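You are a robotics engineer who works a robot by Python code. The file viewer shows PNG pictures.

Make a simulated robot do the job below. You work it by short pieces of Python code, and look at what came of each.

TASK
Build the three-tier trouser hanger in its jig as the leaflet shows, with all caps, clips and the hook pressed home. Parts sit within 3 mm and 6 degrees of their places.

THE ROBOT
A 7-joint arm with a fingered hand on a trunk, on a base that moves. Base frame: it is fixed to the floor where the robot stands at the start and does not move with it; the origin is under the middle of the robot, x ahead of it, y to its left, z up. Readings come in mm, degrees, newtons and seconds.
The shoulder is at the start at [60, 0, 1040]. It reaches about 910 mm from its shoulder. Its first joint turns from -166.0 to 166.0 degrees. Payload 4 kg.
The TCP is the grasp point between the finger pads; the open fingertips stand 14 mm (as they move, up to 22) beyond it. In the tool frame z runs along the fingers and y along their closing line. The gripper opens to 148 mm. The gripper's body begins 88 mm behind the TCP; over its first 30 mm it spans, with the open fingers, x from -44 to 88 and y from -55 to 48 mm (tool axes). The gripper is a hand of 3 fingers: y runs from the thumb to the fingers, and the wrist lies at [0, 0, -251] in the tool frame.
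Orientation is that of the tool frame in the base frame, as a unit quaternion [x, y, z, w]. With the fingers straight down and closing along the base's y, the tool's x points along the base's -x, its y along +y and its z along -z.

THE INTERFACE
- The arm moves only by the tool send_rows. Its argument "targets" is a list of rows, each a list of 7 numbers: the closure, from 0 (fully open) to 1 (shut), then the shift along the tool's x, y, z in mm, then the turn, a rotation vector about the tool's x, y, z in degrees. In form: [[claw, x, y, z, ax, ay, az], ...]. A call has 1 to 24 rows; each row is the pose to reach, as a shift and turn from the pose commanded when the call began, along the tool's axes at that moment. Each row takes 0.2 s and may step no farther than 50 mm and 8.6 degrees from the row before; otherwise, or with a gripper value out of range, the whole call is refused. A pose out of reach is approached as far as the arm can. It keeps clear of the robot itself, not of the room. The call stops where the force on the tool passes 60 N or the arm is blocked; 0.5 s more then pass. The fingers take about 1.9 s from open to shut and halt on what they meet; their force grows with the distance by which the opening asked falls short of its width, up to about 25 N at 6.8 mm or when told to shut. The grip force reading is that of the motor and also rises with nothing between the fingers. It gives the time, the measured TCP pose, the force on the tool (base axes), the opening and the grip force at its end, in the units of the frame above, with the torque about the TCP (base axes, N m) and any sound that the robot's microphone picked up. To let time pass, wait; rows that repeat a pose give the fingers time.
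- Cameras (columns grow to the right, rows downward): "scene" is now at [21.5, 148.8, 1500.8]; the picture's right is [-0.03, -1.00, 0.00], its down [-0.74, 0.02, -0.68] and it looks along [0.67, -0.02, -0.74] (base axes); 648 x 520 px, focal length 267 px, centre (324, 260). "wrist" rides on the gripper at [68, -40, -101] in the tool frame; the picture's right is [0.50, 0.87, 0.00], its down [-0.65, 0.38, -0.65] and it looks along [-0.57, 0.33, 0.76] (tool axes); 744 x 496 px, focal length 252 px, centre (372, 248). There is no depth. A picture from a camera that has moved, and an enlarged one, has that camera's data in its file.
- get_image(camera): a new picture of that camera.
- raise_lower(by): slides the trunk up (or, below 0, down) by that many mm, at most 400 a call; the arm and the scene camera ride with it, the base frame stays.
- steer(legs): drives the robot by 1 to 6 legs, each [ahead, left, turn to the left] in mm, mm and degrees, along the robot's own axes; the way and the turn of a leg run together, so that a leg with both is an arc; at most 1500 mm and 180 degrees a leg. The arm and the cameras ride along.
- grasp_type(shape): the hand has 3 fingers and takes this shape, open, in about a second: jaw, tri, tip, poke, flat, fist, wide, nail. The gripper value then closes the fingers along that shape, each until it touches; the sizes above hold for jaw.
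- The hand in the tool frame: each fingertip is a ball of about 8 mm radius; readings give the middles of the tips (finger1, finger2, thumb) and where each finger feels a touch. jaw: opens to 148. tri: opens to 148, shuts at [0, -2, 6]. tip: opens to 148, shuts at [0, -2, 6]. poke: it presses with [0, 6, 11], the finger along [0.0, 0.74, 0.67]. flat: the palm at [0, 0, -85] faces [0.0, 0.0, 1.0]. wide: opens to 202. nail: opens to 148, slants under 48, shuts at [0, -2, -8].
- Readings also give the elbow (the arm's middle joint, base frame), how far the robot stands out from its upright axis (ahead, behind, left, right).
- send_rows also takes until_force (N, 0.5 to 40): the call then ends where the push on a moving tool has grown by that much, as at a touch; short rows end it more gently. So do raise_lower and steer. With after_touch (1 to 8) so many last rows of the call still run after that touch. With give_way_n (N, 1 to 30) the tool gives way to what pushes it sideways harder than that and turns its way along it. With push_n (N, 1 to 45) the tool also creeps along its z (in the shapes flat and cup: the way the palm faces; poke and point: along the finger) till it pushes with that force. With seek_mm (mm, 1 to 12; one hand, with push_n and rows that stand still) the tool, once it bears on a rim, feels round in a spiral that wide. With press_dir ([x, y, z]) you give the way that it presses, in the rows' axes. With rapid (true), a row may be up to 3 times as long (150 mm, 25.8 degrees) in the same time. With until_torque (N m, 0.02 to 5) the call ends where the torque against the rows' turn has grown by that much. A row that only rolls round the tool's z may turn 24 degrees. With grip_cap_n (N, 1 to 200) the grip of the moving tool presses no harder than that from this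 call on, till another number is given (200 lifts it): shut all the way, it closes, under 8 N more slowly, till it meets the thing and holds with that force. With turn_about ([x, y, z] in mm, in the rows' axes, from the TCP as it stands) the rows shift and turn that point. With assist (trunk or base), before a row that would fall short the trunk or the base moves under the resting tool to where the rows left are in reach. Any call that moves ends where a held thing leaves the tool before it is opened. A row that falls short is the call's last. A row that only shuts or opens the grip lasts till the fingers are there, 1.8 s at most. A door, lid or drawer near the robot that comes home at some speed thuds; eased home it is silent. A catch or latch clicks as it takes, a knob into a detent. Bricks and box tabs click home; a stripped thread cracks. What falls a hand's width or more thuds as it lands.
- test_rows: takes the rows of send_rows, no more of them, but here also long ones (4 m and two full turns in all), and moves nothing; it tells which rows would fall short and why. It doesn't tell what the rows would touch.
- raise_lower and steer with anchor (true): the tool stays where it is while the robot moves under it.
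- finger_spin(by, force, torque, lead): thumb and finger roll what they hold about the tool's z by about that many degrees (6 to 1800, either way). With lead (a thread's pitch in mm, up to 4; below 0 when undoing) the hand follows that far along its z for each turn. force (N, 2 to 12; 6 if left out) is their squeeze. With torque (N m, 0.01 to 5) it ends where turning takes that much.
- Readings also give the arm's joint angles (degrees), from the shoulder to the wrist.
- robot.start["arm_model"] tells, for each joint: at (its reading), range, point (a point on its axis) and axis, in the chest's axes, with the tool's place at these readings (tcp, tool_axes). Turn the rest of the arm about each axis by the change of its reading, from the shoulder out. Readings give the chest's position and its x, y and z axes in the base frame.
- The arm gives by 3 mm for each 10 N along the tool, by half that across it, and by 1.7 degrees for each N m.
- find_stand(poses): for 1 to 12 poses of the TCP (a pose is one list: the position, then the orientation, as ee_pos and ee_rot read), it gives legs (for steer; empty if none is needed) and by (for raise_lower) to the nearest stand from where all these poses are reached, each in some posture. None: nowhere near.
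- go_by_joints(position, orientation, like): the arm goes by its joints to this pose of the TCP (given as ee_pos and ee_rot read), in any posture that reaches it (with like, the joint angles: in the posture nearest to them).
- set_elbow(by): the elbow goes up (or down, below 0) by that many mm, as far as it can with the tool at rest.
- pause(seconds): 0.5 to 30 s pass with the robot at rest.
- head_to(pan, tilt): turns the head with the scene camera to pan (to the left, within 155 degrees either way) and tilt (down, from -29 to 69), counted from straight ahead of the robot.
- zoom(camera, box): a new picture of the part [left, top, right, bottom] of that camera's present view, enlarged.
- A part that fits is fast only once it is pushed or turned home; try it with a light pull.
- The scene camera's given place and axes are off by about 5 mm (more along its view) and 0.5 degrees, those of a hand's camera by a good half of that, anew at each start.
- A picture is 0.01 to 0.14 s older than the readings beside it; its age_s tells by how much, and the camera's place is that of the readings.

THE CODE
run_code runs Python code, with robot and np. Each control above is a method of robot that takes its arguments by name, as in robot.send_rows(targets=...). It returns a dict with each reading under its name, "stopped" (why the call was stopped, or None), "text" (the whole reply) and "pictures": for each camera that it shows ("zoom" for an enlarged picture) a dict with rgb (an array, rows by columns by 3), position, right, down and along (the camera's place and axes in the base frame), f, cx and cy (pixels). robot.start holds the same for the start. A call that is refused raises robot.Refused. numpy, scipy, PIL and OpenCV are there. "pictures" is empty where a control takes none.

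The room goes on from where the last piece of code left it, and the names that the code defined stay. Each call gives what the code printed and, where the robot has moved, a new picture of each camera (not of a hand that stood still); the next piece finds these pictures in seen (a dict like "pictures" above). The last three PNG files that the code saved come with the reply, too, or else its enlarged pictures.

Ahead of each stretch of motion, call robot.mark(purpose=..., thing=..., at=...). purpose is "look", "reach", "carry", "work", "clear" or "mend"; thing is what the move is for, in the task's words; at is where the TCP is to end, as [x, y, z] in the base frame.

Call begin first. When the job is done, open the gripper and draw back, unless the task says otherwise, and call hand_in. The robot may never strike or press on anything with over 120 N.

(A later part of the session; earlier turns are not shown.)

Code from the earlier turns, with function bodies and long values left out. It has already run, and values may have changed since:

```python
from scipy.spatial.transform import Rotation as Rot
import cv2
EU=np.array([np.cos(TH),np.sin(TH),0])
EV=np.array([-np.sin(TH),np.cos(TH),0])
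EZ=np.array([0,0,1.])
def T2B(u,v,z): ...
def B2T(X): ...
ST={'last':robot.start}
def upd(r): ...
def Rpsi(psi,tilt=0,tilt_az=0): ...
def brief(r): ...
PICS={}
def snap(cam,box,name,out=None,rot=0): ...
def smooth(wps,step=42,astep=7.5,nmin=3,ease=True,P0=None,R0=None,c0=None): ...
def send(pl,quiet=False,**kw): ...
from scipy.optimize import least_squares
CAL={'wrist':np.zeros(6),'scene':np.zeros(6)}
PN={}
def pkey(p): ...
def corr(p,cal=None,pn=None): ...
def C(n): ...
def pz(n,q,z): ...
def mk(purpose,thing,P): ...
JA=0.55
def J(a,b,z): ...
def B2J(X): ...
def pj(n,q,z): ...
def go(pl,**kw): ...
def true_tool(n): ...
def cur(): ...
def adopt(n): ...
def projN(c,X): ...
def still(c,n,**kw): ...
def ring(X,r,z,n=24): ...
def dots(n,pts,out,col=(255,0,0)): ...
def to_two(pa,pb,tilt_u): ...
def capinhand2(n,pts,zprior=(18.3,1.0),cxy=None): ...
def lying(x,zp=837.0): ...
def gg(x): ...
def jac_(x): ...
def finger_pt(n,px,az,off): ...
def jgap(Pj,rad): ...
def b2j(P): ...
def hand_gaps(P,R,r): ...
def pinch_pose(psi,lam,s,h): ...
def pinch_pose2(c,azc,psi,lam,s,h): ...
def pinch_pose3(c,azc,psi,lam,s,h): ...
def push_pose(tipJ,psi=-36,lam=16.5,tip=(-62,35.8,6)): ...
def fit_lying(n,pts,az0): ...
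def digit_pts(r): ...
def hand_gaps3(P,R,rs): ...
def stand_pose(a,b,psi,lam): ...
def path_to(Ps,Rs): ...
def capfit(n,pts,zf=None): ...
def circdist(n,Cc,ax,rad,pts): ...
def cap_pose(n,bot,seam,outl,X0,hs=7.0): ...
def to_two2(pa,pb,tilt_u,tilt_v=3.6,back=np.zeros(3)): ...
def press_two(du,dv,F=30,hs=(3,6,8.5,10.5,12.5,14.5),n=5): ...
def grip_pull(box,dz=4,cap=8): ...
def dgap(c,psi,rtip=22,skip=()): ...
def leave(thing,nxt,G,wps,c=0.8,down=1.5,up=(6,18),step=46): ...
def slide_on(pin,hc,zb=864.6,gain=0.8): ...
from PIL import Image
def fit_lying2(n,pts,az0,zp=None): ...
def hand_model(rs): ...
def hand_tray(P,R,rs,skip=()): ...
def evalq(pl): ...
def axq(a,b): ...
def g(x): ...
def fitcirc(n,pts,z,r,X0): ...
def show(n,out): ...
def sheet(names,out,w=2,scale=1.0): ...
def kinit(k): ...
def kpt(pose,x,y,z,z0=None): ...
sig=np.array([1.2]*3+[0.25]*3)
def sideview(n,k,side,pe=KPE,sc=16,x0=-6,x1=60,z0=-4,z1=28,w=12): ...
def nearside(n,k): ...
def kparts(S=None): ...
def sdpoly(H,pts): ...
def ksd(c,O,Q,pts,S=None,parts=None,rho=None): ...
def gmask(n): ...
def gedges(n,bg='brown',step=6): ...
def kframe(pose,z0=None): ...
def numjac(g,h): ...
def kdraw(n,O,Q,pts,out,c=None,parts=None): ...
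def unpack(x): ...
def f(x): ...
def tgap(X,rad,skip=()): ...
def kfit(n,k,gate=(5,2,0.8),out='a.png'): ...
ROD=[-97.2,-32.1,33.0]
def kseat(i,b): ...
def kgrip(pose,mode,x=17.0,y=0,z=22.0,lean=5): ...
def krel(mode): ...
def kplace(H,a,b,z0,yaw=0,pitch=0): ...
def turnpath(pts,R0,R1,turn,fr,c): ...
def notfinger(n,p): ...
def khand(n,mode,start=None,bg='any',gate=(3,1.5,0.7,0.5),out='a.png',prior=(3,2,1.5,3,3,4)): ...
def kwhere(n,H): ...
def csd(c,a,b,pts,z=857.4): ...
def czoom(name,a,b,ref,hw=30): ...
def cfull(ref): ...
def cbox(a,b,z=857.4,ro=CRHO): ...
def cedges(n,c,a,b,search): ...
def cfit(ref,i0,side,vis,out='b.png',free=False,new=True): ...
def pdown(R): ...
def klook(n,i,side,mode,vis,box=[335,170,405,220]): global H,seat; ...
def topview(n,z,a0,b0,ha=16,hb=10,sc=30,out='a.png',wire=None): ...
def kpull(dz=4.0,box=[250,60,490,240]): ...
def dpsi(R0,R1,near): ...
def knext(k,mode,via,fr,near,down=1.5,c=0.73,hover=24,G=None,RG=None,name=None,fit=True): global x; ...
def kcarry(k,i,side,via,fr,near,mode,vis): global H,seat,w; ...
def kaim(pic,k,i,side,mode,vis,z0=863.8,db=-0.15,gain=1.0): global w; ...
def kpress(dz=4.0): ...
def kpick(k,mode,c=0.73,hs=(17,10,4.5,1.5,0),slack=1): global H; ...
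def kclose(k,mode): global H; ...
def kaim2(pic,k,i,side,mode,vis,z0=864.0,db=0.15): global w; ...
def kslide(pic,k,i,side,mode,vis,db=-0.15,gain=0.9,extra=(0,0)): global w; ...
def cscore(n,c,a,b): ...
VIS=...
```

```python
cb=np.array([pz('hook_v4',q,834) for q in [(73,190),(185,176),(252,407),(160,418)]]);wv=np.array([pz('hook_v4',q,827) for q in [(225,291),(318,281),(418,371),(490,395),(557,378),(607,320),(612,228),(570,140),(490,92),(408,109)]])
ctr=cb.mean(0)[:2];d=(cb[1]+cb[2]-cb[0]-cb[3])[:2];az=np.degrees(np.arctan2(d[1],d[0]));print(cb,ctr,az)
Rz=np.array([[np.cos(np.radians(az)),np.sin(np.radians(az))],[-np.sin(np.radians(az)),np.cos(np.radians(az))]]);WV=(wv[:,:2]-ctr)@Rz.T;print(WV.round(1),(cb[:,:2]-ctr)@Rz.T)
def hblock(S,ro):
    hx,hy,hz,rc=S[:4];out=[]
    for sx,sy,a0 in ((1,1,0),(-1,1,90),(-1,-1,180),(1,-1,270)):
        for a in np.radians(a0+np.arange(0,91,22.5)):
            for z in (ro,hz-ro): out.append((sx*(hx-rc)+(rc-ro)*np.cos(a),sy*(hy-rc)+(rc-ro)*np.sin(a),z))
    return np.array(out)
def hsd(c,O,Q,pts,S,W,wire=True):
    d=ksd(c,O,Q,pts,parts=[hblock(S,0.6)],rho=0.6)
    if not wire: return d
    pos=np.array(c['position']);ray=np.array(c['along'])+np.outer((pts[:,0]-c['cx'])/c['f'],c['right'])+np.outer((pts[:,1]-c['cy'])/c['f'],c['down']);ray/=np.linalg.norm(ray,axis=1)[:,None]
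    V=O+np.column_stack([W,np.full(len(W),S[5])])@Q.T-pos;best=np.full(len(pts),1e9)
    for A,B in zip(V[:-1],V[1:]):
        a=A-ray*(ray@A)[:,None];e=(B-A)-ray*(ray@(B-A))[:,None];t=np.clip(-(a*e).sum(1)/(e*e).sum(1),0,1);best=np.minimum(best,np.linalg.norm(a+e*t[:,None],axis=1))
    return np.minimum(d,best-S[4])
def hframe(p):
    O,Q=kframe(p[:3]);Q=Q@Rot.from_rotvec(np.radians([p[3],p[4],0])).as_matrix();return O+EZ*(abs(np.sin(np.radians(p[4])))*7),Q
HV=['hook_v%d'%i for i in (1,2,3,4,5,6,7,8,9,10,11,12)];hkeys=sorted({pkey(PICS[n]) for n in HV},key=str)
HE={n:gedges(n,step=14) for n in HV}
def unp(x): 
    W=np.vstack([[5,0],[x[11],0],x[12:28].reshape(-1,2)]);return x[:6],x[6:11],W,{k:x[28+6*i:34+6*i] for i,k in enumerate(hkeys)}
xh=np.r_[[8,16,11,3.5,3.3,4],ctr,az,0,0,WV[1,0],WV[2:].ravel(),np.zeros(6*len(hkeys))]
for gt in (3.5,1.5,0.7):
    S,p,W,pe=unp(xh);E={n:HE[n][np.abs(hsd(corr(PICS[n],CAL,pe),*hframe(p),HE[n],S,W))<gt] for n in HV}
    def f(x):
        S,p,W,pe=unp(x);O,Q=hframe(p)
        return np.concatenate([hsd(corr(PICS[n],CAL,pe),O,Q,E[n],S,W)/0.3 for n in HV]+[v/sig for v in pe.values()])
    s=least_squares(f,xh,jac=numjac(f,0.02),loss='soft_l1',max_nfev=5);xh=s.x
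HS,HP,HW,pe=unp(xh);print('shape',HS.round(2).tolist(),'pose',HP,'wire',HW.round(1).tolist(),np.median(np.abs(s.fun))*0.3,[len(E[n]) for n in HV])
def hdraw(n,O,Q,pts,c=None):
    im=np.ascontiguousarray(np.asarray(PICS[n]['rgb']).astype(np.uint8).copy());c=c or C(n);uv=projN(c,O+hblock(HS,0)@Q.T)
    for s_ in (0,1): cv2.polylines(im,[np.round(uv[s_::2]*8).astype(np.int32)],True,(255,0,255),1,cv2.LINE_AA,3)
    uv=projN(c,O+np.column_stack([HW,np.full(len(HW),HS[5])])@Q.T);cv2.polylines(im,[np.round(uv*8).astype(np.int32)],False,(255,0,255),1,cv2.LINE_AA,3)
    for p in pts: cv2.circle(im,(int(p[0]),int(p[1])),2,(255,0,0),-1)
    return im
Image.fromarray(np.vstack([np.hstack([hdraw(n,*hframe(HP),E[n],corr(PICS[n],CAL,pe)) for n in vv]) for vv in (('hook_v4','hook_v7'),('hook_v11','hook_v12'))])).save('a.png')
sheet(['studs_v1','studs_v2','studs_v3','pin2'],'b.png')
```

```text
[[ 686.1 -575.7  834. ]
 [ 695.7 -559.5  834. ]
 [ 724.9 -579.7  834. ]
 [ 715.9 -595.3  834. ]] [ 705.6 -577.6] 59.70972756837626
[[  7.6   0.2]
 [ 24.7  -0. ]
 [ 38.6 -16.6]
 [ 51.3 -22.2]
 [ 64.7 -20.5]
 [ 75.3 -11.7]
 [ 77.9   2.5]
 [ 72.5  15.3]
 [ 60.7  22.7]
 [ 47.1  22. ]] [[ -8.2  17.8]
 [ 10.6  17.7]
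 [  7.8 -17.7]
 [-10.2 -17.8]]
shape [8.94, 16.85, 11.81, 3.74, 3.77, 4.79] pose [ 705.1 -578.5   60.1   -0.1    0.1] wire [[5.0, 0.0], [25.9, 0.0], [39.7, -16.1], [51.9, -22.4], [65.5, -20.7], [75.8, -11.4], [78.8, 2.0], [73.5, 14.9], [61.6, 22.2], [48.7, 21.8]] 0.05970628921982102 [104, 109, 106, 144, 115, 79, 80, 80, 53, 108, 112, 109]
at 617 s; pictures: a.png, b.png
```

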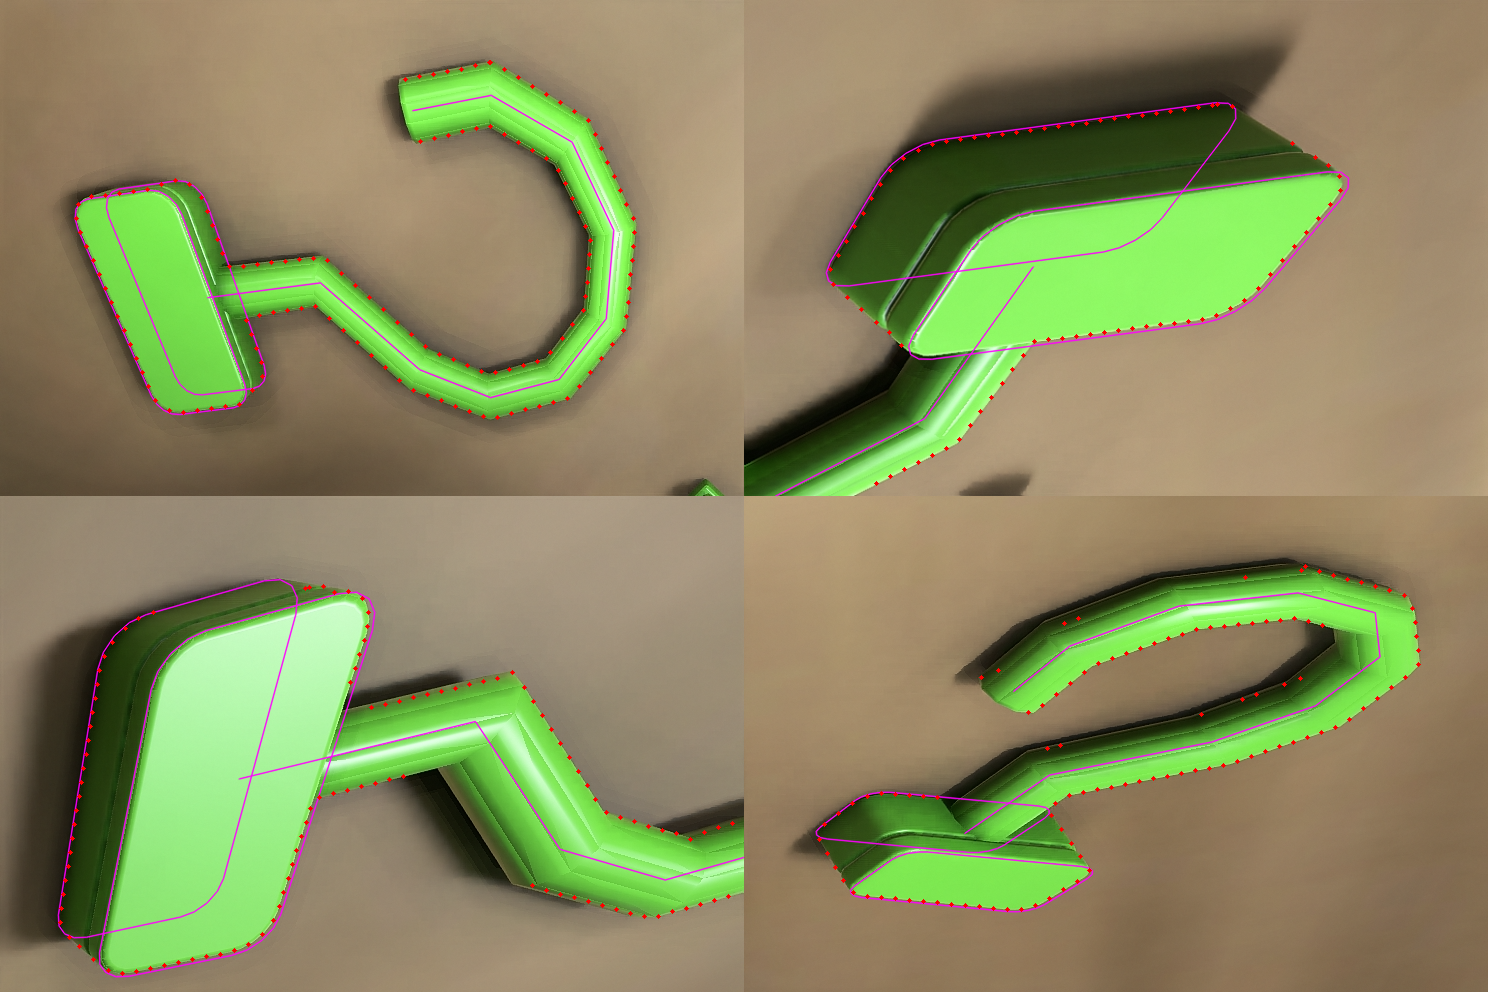

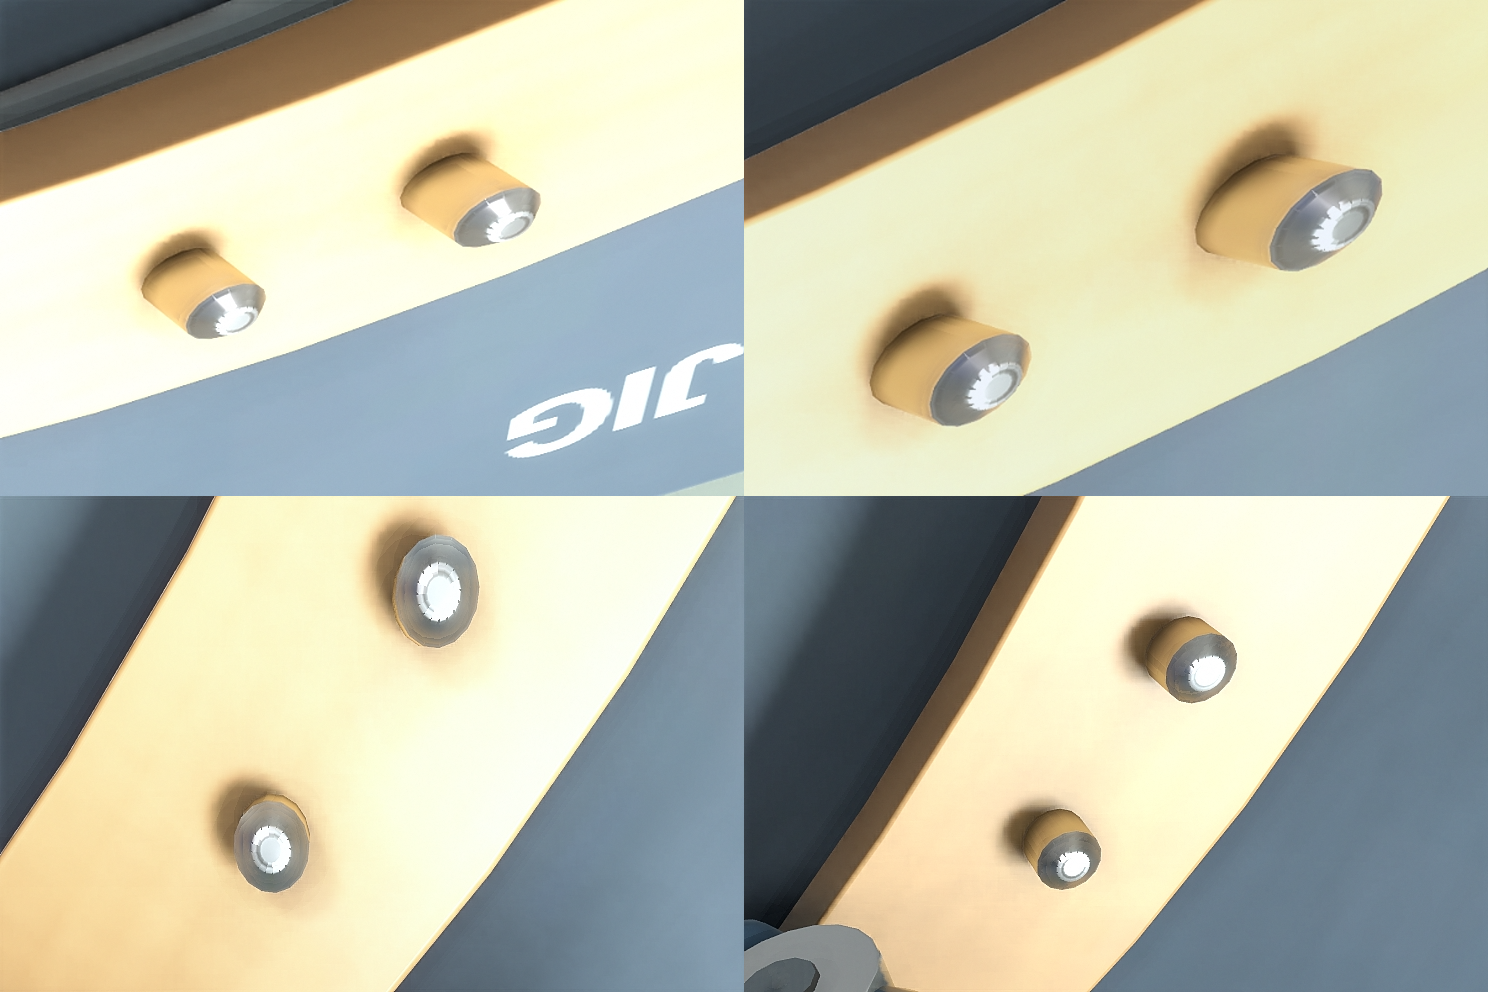

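```python
def hgrip(p,x=5.0,z=18.2): return kpt(p,x,0,z),Rpsi(p[2])
P,R=cur();G,RG=hgrip(HP)
wps=turnpath([T2B(610,-305,914),T2B(690,-420,908),T2B(705,-535,882),G+EZ*21],R,RG,dpsi(R,RG,119),[0.15,0.55,0.9,1],0.75)
r=leave('clip','hook',G,wps,c=0.73,down=1.6,up=(7,22),step=44)
def hfit(n,out='a.png'):
    p=gedges(n,step=6);x=HP[:3].copy();c=C(n)
    for gt in (4,1.5,0.7):
        q=p[np.abs(hsd(c,*kframe(x),p,HS,HW))<gt];g=lambda x: hsd(c,*kframe(x),q,HS,HW)/0.25
        x=least_squares(g,x,jac=numjac(g,0.03),loss='soft_l1').x
    print('hook',x.round(1),len(q),'res %.2f'%(np.median(np.abs(g(x)))*0.25));Image.fromarray(hdraw(n,*kframe(x),q)).save(out);return x
snap('wrist',[280,130,520,300],'h0');x=hfit('h0')
```

```text
rows 21 leaf gaps [169.  73.  78.  86.  76.] end swivel -18 end q [ 17.  49.  24. 101. -31.  37. -35.] margins [128.  69. 123.  43. 133.  65.  79.] OK
rows 18 leaf gaps [170.  80.  81.  84.  81.] end swivel -18 end q [ 17.  49.  24. 101. -31.  37. -35.] margins [129.  69. 123.  45. 133.  65.  82.] OK
t 623.5 stop: None | uvz [ 708.7 -573.8  863. ] psi 60.4 zax [0.3 0. ] | F [ 0.3  0.6 -0.9] Tq [-0.04, -0.01, 0.01] w 36.3 g 0.0
   q [16.2, 48.3, 23.1, 101.0, -29.4, 36.6, -36.0] elbow [ 501.  -647.7 1355.8] chest [ 172.4 -585.9 1154.5] tips [[21.6, 13.3, 6.0], [-23.1, 13.4, 5.6], [0.8, -26.7, 5.8]]
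   > joints allow a turn about the tool's z of: [280.0, -160.0]
   > stops so far: 1
   swivel -17 leaf gaps [170.  80. 109.  98. 188.]
hook [ 705.  -578.    60.3] 135 res 0.06
at 623 s; pictures: scene, wrist, a.png
```

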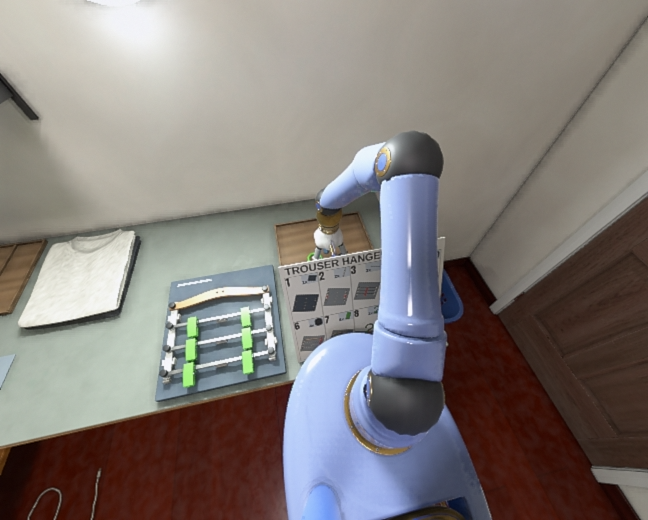

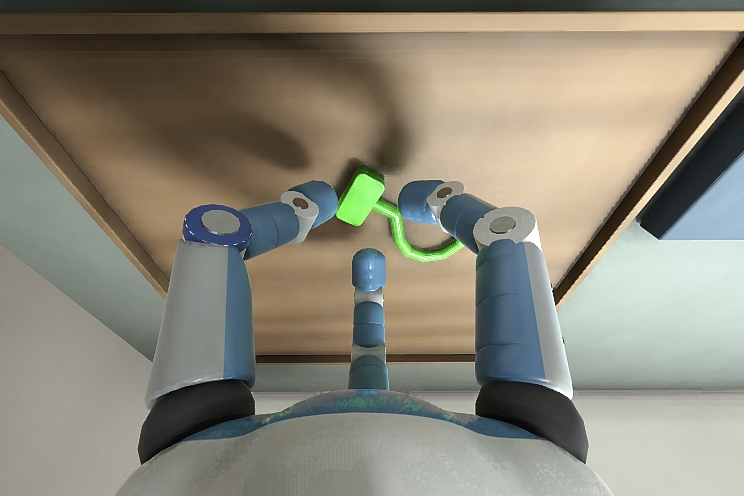

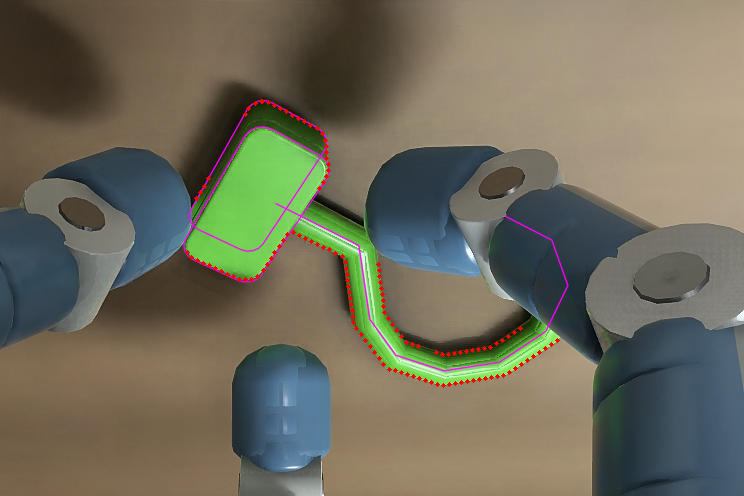

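```python
def hrel():
    O,Q=kframe([0,0,0]);P,R=hgrip([0,0,0]);return R.T@(O-P),R.T@Q
def hhand(n,start=None,out='a.png'):
    Pw,Rw=true_tool(n);c=C(n);o0,Q0=start or hrel();p=gedges(n,'any',step=5);p=p[notfinger(n,p)];piv=np.array([3,0,9.])
    def fr(x):
        Q=Q0@Rot.from_rotvec(np.radians(x[3:])).as_matrix();return o0+Q0@(piv+x[:3])-Q@piv,Q
    def w(x): o,Q=fr(x);return Pw+Rw@o,Rw@Q
    x=np.zeros(6)
    for gt in (5,2,0.8,0.5):
        q=p[np.abs(hsd(c,*w(x),p,HS,HW))<gt];g=lambda x: np.r_[hsd(c,*w(x),q,HS,HW)/0.3,x/np.array([2,2,1.2,3,3,4])]
        x=least_squares(g,x,jac=numjac(g,0.03),loss='soft_l1').x
    o,Q=fr(x);Image.fromarray(hdraw(n,*w(x),q)).save(out)
    print('shift,turn',x.round(1),len(q),'res %.2f'%(np.median(np.abs(g(x)[:-6]))*0.3),'tips in hook',[(Q.T@(np.array(t)+[0,0,2.7]-o)).round(1).tolist() for t in ST['last']['fingertips']])
    return o,Q
adopt('h0');G,RG=hgrip(x,z=18.0);mk('reach','hook',G)
r=send([(0.75,G+EZ*h,RG) for h in (15,8,3.5,1,-0.3)],until_force=2.5)
if cur()[0][2]<G[2]+2.5:
    r=still(1,2,grip_cap_n=9)
    if r['grasp_force']<6: r=upd(robot.pause(seconds=0.6));brief(r)
HB=[300,150,520,310]
snap('wrist',HB,'h1');HH=hhand('h1')
```

```text
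t 624.9 stop: None | uvz [ 706.4 -572.8  841.7] psi 60.3 zax [-0.3  0.1] | F [ 0.4  0.1 -0.6] Tq [-0.0, -0.01, 0.0] w 36.3 g 0.1
   q [16.2, 51.3, 23.0, 100.3, -31.8, 35.3, -34.3] elbow [ 510.4 -647.3 1339.7] chest [ 172.5 -586.1 1154.7] tips [[21.6, 13.3, 6.0], [-23.1, 13.4, 5.6], [0.8, -26.7, 5.8]]
   > touch: [[21.0, 12.4, 15.1], -, -]
   > joints allow a turn about the tool's z of: [280.0, -160.0]
   > stops so far: 1
t 626.2 stop: None | uvz [ 706.4 -573.   841.5] psi 60.3 zax [-0.2  0.1] | F [ 0.7 -0.5 -0.1] Tq [-0.02, 0.0, 0.0] w 21.7 g 6.2
   q [16.1, 51.4, 23.0, 100.2, -31.8, 35.2, -34.3] elbow [ 510.4 -647.3 1339.7] chest [ 172.5 -586.1 1154.6] tips [[13.7, 9.7, 4.5], [-13.3, 8.7, 5.2], [0.4, -20.5, 5.8]]
   > mean force: [-0.43, 0.33, 1.09]
   > touch: [[11.7, 3.8, 5.5], [-12.7, 4.4, 5.1], [0.4, -13.6, 5.8]]
   > joints allow a turn about the tool's z of: [280.0, -160.0]
   > stops so far: 1
shift,turn [-0.1 -2.2  0.5 -1.3 -2.4 -3.5] 155 res 0.05 tips in hook [[13.8, 16.5, 10.4], [14.5, -10.4, 9.1], [-15.5, 1.4, 10.0]]
at 626 s; pictures: scene, wrist, a.png
```

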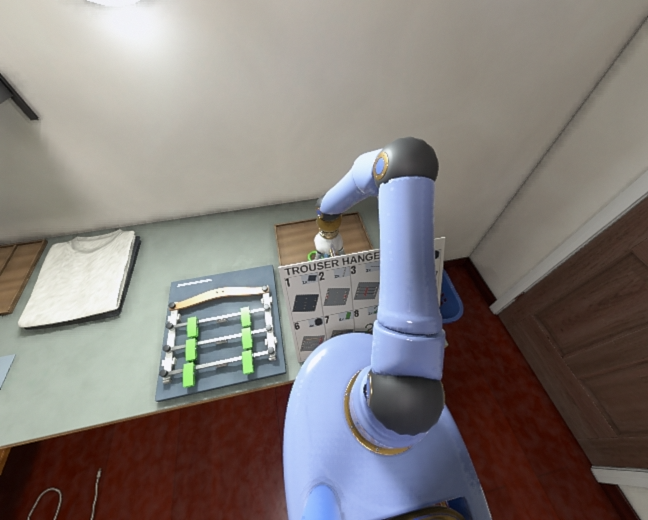

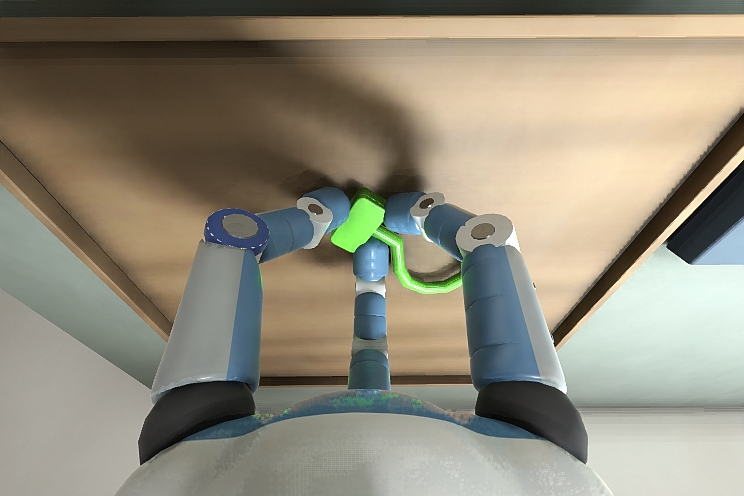

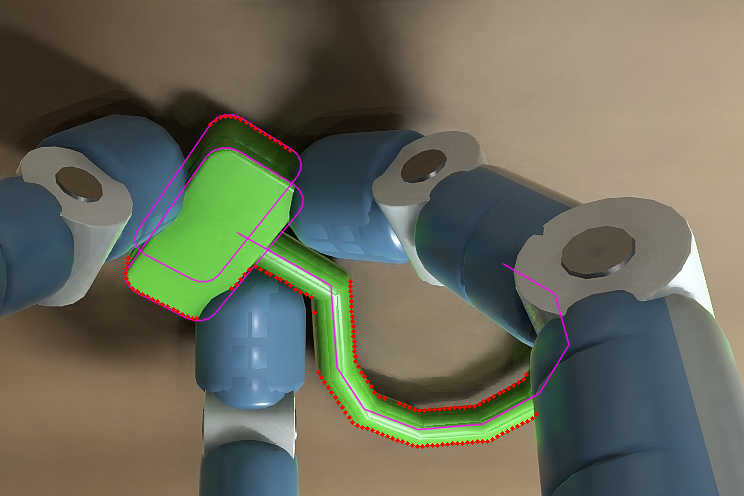

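```python
SA,SB=116.8,0.0
def hplace(H,a,b,z0,yaw=0,pitch=0):
    az=np.radians(JA+yaw);ex=np.cos(az)*EU+np.sin(az)*EV;Qw=np.column_stack([ex,np.cross(EZ,ex),EZ])@Rot.from_rotvec([0,np.radians(pitch),0]).as_matrix()
    R=Qw@H[1].T;return J(a,b,z0)-R@H[0],R
mk('carry','hook',hplace(HH,SA,SB,862.4)[0])
P,R=cur();r=send([(1,P+EZ*h,R) for h in (3,10,20)])
snap('wrist',HB,'h2');HH=hhand('h2',HH)
```

```text
t 627.3 stop: None | uvz [ 707.8 -572.7  862.1] psi 60.3 zax [-0.2  0.1] | F [-0.6  0.1  0.2] Tq [0.01, -0.0, 0.0] w 22.8 g 6.1
   q [17.0, 49.0, 24.2, 100.7, -30.7, 37.2, -35.1] elbow [ 501.9 -652.6 1350.9] chest [ 172.6 -586.  1154.6] tips [[13.7, 8.6, 5.3], [-13.3, 8.2, 4.9], [0.4, -20.5, 5.8]]
   > touch: [[11.6, 4.3, 4.9], [-13.6, 2.3, 5.1], [-0.1, -14.5, 6.4]]
   > joints allow a turn about the tool's z of: [280.0, -160.0]
   > stops so far: 1
shift,turn [-0.3 -0.3 -0.   0.4  1.7 -0.3] 173 res 0.08 tips in hook [[12.9, 16.9, 9.8], [14.3, -10.1, 9.9], [-15.2, 1.7, 9.5]]
at 627 s; pictures: scene, wrist, a.png
```

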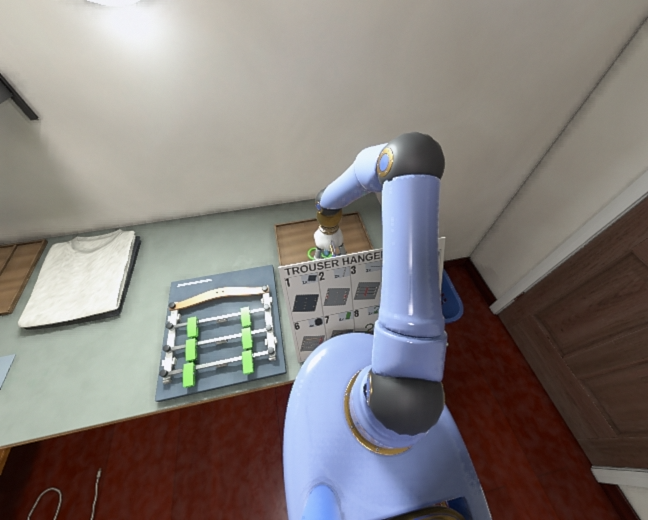

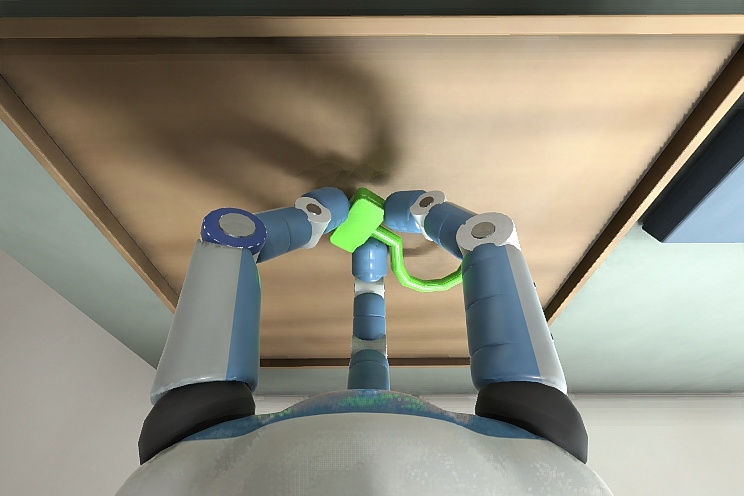

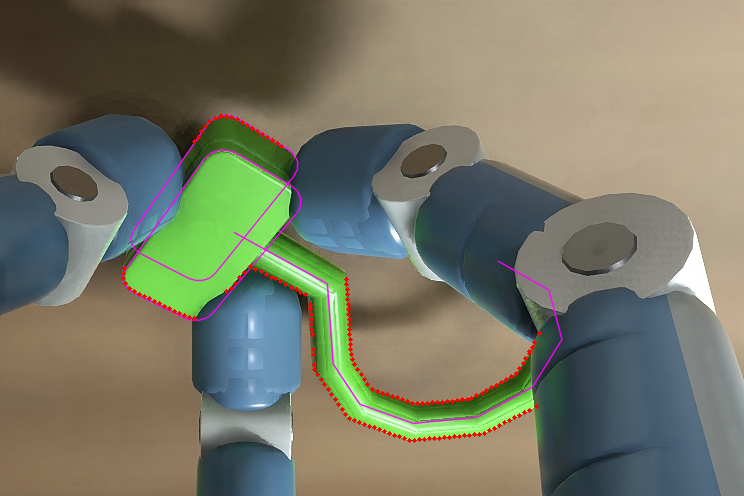

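```python
P,R=cur();D,RD=hplace(HH,SA+8,SB-21,881.0)
wps=turnpath([T2B(712,-530,888),T2B(700,-400,905),T2B(668,-290,904),D],R,RD,dpsi(R,RD,-56),[0.12,0.55,0.9,1],1)
r=go(smooth(wps,step=30))
snap('wrist',HB,'h3');HH=hhand('h3',HH)
snap('wrist',[320,110,425,205],'h3s');dots('h3s',ring(J(SA,9,0),3,867.5)+ring(J(SA,-9,0),3,867.5),'b.png')
```

```text
rows 14 leaf gaps [170.  86. 105.  83. 133.] end swivel -11 end q [-30.  52.  14.  81. -13.  49.  43.] margins [134.  66. 122.  47. 134.  66. 129.] OK
t 630.6 stop: None | uvz [ 655.5 -232.9  897.2] psi 4.5 zax [-0.4  1. ] | F [-0.1 -0.4  0.4] Tq [-0.01, 0.01, 0.01] w 22.3 g 6.5
   q [-30.3, 51.7, 13.7, 81.2, -13.0, 48.4, 43.4] elbow [ 474.7 -431.1 1336. ] chest [ 172.6 -586.  1154. ] tips [[13.5, 8.0, 6.1], [-15.3, 8.7, 5.3], [0.6, -21.0, 6.5]]
   > touch: [[12.0, 2.9, 5.8], [-14.0, 1.6, 4.8], [0.2, -14.8, 5.7]]
   > joints allow a turn about the tool's z of: [170.0, -240.0]
   > stops so far: 1
   swivel -11 leaf gaps [170. 112. 160. 239. 197.]
shift,turn [-0.7 -0.1  0.4  0.4  0.4 -0.7] 171 res 0.09 tips in hook [[12.8, 16.9, 8.6], [15.8, -11.8, 9.2], [-15.0, 1.7, 8.3]]
at 631 s; pictures: scene, wrist, a.png, b.png
```

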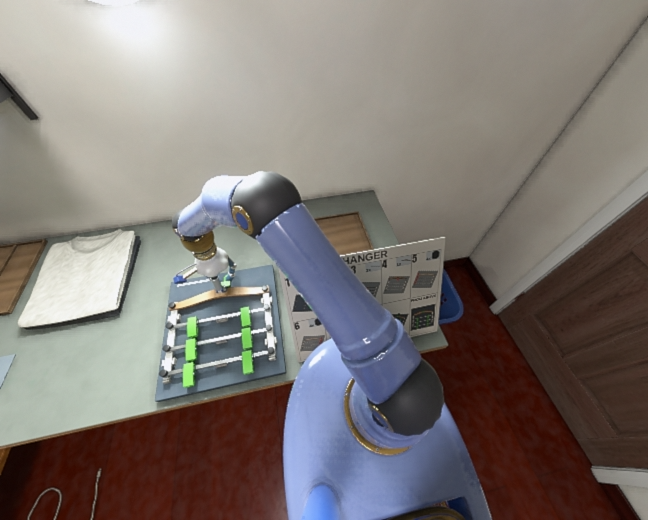

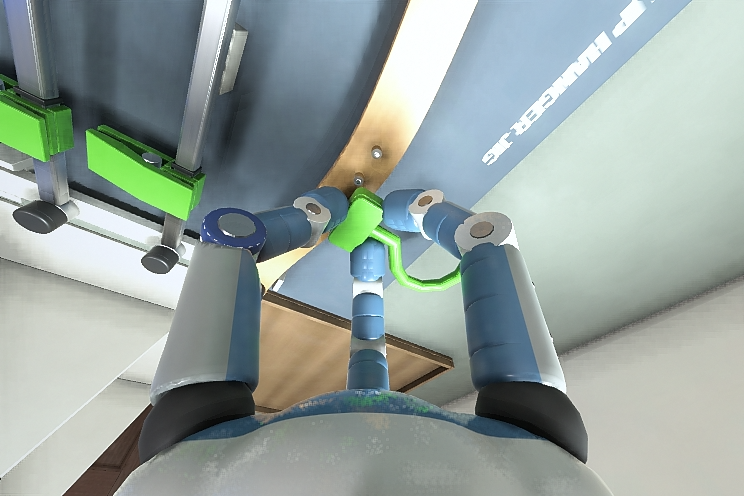

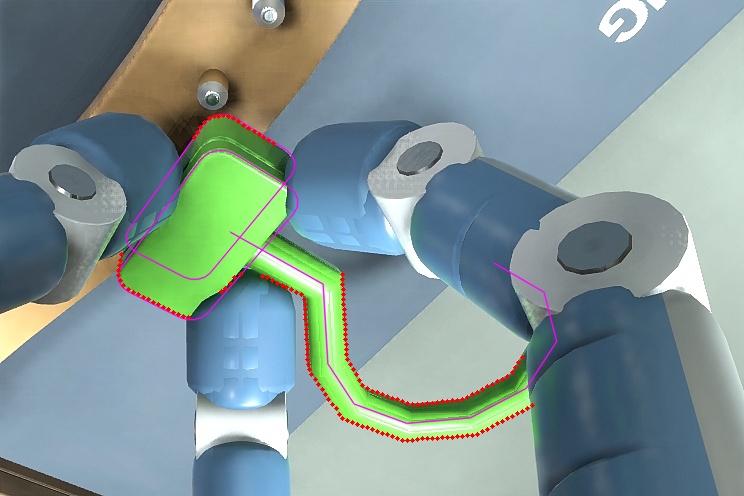

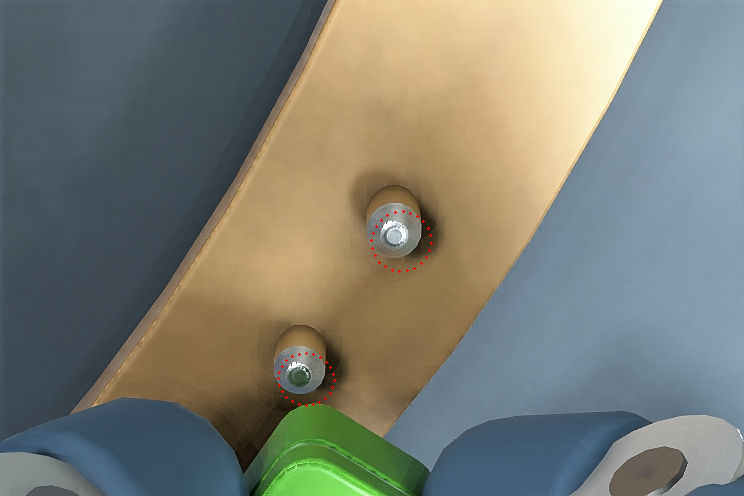

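```python
def framefit(ref,items,out='c.png'):
    """camera pose against the seated clips; items: (rod, side, zoom box)"""
    key=pkey(PICS[ref]);PN.pop(key,None);obs=[]
    for i,sd,box in items:
        n='%s_k%d_%d'%(ref,i,sd);snap('wrist',box,n);az=np.radians(180+JA);ex=np.cos(az)*EU+np.sin(az)*EV
        obs.append((n,J(ROD[i]+11,75*sd,853.3),np.column_stack([ex,np.cross(EZ,ex),EZ]),gedges(n,'any',step=8)))
    x=np.zeros(6);sg=np.array([1.6]*3+[0.25]*3)
    for gt in (3,1.2,0.6):
        E=[p[np.abs(ksd(corr(PICS[n],CAL,{key:x}),O,Q,p))<gt] for n,O,Q,p in obs]
        g=lambda x: np.concatenate([ksd(corr(PICS[n],CAL,{key:x}),O,Q,e)/0.5 for (n,O,Q,p),e in zip(obs,E)]+[2*x/sg])
        x=least_squares(g,x,jac=numjac(g,0.01),loss='soft_l1').x
    PN[key]=x;print('pose error',B2T(x[:3]),B2T(x[3:]*10)/10,[len(e) for e in E],'res %.2f'%(np.median(np.abs(g(x)[:-6]))*0.5))
    Image.fromarray(np.hstack([kdraw(n,O,Q,e,None) for (n,O,Q,p),e in zip(obs,E)])).save(out)
def hwhere(n,H):
    Pw,Rw=true_tool(n);O=Pw+Rw@H[0];Q=Rw@H[1];ex=B2T(Q[:,0]*1000)
    print('block',B2J(O),'yaw %.1f'%(np.degrees(np.arctan2(ex[1],ex[0]))-JA),'loop down %.1f roll %.1f'%(-np.degrees(np.arcsin(Q[2,0])),np.degrees(np.arcsin(Q[2,1]))));return np.array(b2j(O))
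def studs():
    for z,qs in ((869.4,[(394,237),(299,376)]),(867.3,[(394,230),(299.5,370)]),(862.4,[(394,211),(300,349)])): print(z,[pj('h3s',q,z)[:2].round(1).tolist() for q in qs])
studs()
framefit('h3',[(2,-1,[70,110,220,225]),(1,-1,[0,75,120,175])]);studs();w=hwhere('h3',HH)
```

```text
869.4 [[115.5, 9.5], [115.6, -8.3]]
867.3 [[115.6, 9.5], [115.7, -8.5]]
862.4 [[115.5, 9.7], [115.5, -8.4]]
pose error [ 2.6 -1.3 -0.6] [-0.  -0.1 -0.4] [162, 100] res 0.12
869.4 [[118.2, 8.5], [118.1, -9.2]]
867.3 [[118.3, 8.5], [118.2, -9.5]]
862.4 [[118.2, 8.7], [118.0, -9.4]]
block [125.4 -22.1 880.5] yaw -1.1 loop down 0.1 roll 0.5
at 631 s; pictures: c.png
```

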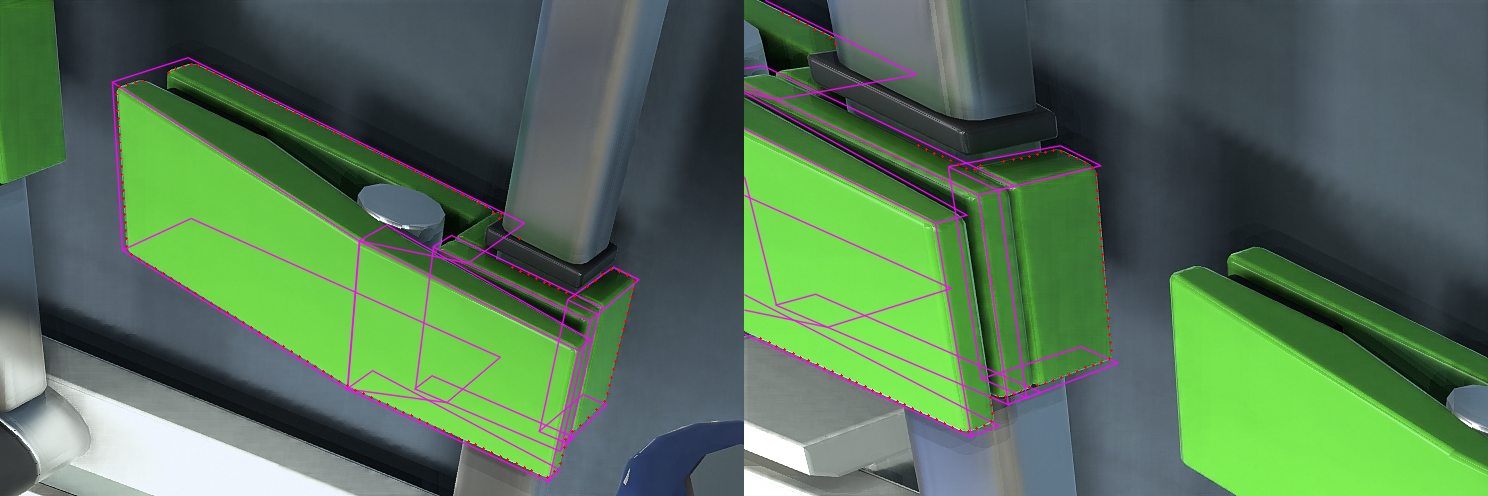

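```python
SA,SB=118.15,-0.4
P,R=adopt('h3');D,RD=hplace(HH,SA,SB,871.8,yaw=-0.3,pitch=-0.3)
mid=(P+D)/2;mid[2]=P[2]-2.5
r=send([(1,P+(mid-P)*0.5,RD),(1,mid,RD),(1,D+(mid-D)*0.3,RD),(1,D+EZ*0.6,RD),(1,D,RD)])
snap('wrist',HB,'h4');HH=hhand('h4',HH)
framefit('h4',[(2,-1,[60,140,220,265]),(1,-1,[0,110,120,210])]);w=hwhere('h4',HH)
snap('wrist',[320,150,425,235],'h4s');dots('h4s',ring(J(SA,SB+9,0),3,862.4),'b.png')
```

```text
t 632.0 stop: None | uvz [ 646.2 -211.2  889.4] psi 4.9 zax [-0.2  0.2] | F [-0.6  0.  -0.3] Tq [-0.03, -0.02, -0.01] w 22.4 g 6.0
   q [-33.6, 53.8, 13.0, 78.6, -13.5, 49.0, 45.6] elbow [ 471.5 -415.3 1324.4] chest [ 172.5 -585.9 1154. ] tips [[13.5, 8.0, 6.1], [-15.3, 8.7, 5.3], [0.6, -21.0, 6.5]]
   > touch: [[12.8, 2.7, 5.9], [-14.1, 1.7, 4.7], [0.2, -15.1, 5.8]]
   > joints allow a turn about the tool's z of: [170.0, -240.0]
   > stops so far: 1
shift,turn [ 0.1 -0.1 -0.2 -0.2 -0.1 -0. ] 172 res 0.08 tips in hook [[12.7, 17.0, 8.8], [15.8, -11.7, 9.3], [-15.1, 1.8, 8.5]]
pose error [ 1.2 -0.7 -0.6] [ 0.  -0.1 -0.3] [141, 105] res 0.13
block [117.3  -0.8 871.6] yaw -0.5 loop down -0.5 roll -0.2
at 632 s; pictures: scene, wrist, a.png, c.png, b.png
```

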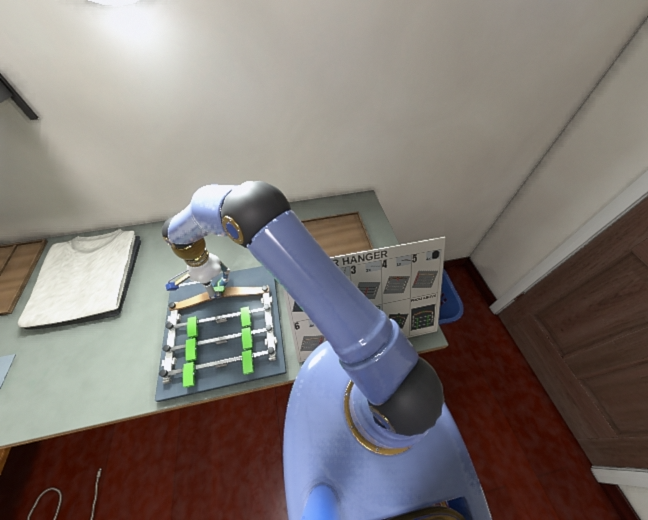

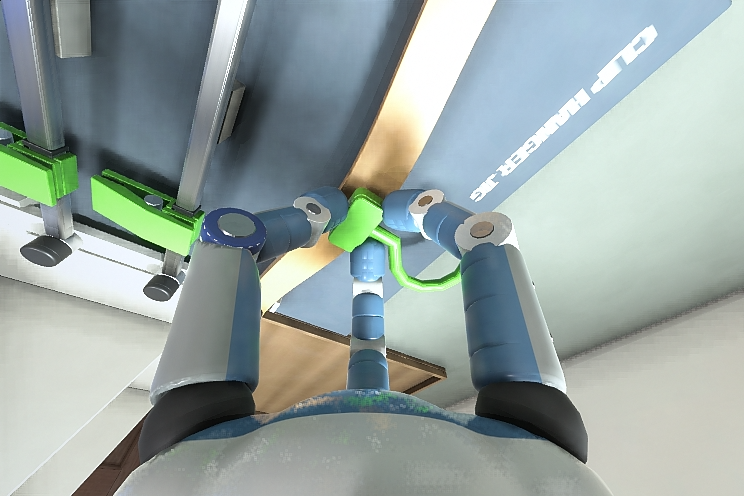

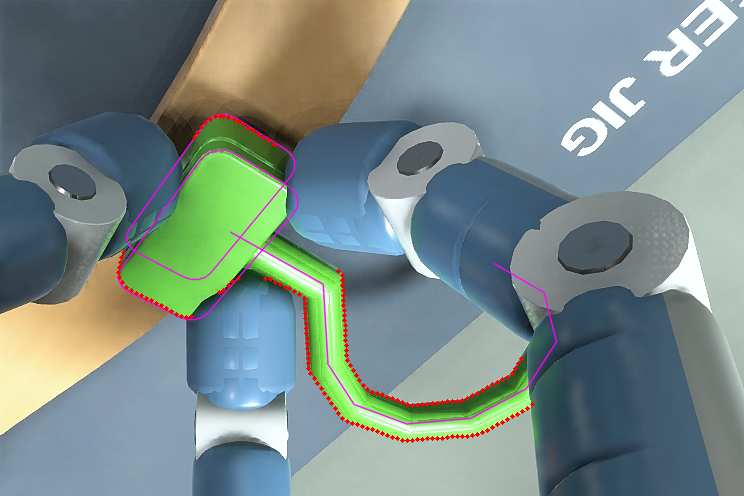

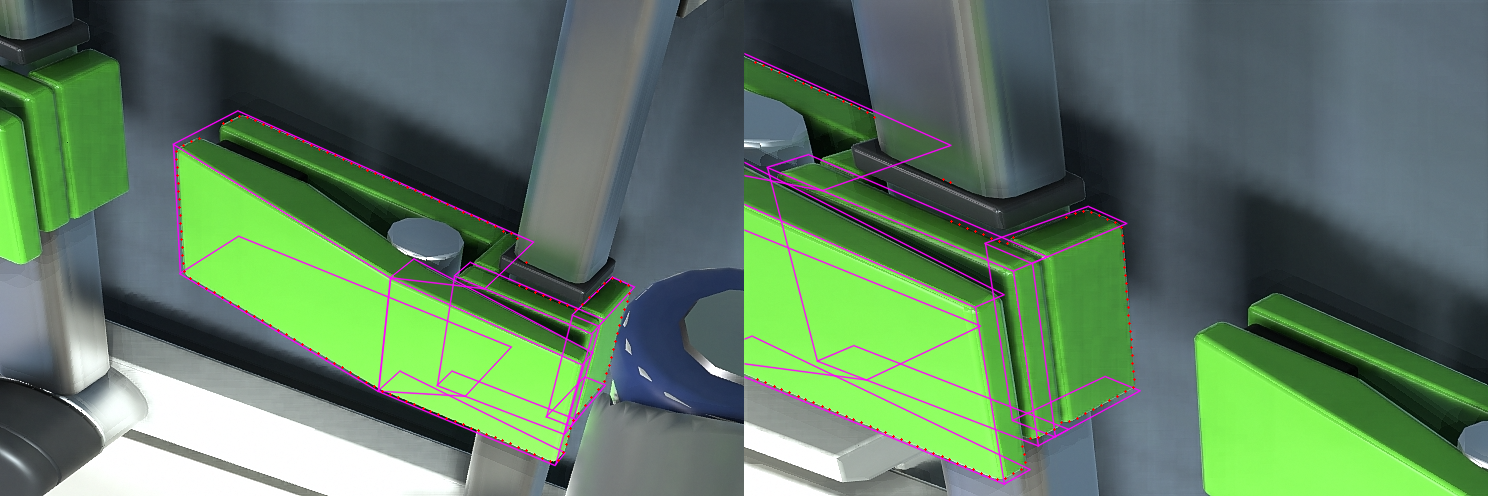

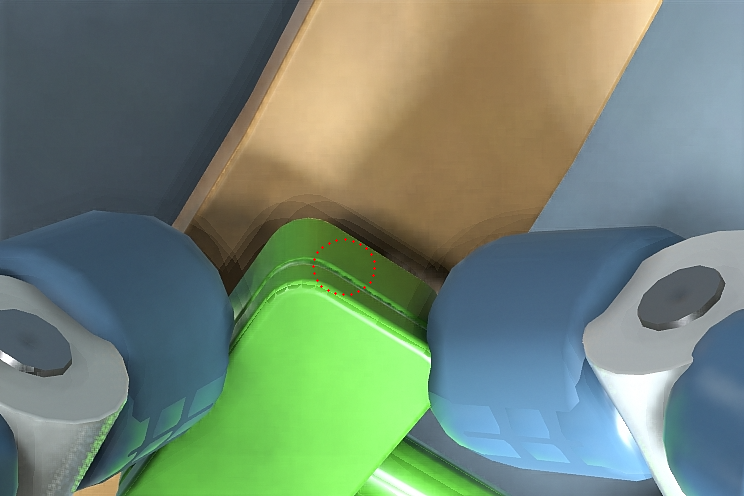

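```python
for n,qs in (('h3s',[(335,0),(283,110),(215,235),(660,0),(615,97),(540,222)]),('h4s',[(315,0),(255,115),(188,232),(660,0),(600,115),(533,228)])): print(n,[pj(n,q,862.2)[:2].round(1).tolist() for q in qs])
P,R=adopt('h4');T=P+(J(SA,SB,w[2])-J(*w))*[0.9,0.9,0]
r=send([(1,T+EZ*(z-w[2]),R) for z in (870.8,869.3,868,866.5,865,863.5,862,860.5)],until_force=3.5)
snap('wrist',HB,'h5');HH=hhand('h5',HH)
framefit('h5',[(2,-1,[50,150,210,275]),(1,-1,[0,120,120,220])]);w=hwhere('h5',HH)
snap('wrist',[330,165,410,225],'h5s','b.png')
```

```text
h3s [[102.7, 21.7], [103.7, 10.7], [104.1, -3.7], [128.1, 38.5], [130.1, 29.7], [131.5, 16.1]]
h4s [[101.9, 28.6], [103.0, 16.9], [103.8, 3.3], [126.6, 45.3], [129.0, 34.4], [130.9, 22.2]]
t 634.4 stop: stopped in row 8: the force on the tool changed by as much as was asked; the commanded pose now lies on the row's line, as far along as the tool got | uvz [ 648.2 -211.2  880.5] psi 4.9 zax [-0.2  0.3] | F [0.  0.2 1.1] Tq [-0.01, 0.08, 0.0] w 22.4 g 9.2
   q [-33.7, 55.0, 12.8, 78.0, -13.5, 48.4, 45.6] elbow [ 470.9 -412.6 1315.5] chest [ 172.4 -585.8 1154. ] tips [[13.9, 8.4, 4.4], [-14.0, 8.3, 4.7], [-0.8, -19.6, 5.9]]
   > touch: [[11.6, 2.9, 4.8], [-12.4, 2.4, 5.2], [-1.1, -16.4, 6.4]]
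   > joints allow a turn about the tool's z of: [170.0, -240.0]
   > heard: snap
   > stops so far: 1
   > stopped in row 8: the force on the tool changed by as much as was asked; the commanded pose now lies on the row's line, as far along as the tool got
shift,turn [-0.   0.   0.2 -0.1  0.2 -0. ] 165 res 0.08 tips in hook [[13.1, 17.4, 10.3], [15.3, -10.4, 9.7], [-13.6, 0.5, 8.8]]
pose error [ 0.  -1.1 -0.5] [ 0.  -0.1 -0.3] [149, 78] res 0.15
block [118.5  -0.2 862.5] yaw -0.6 loop down -0.2 roll -0.3
at 634 s; pictures: scene, wrist, a.png, c.png, b.png
```

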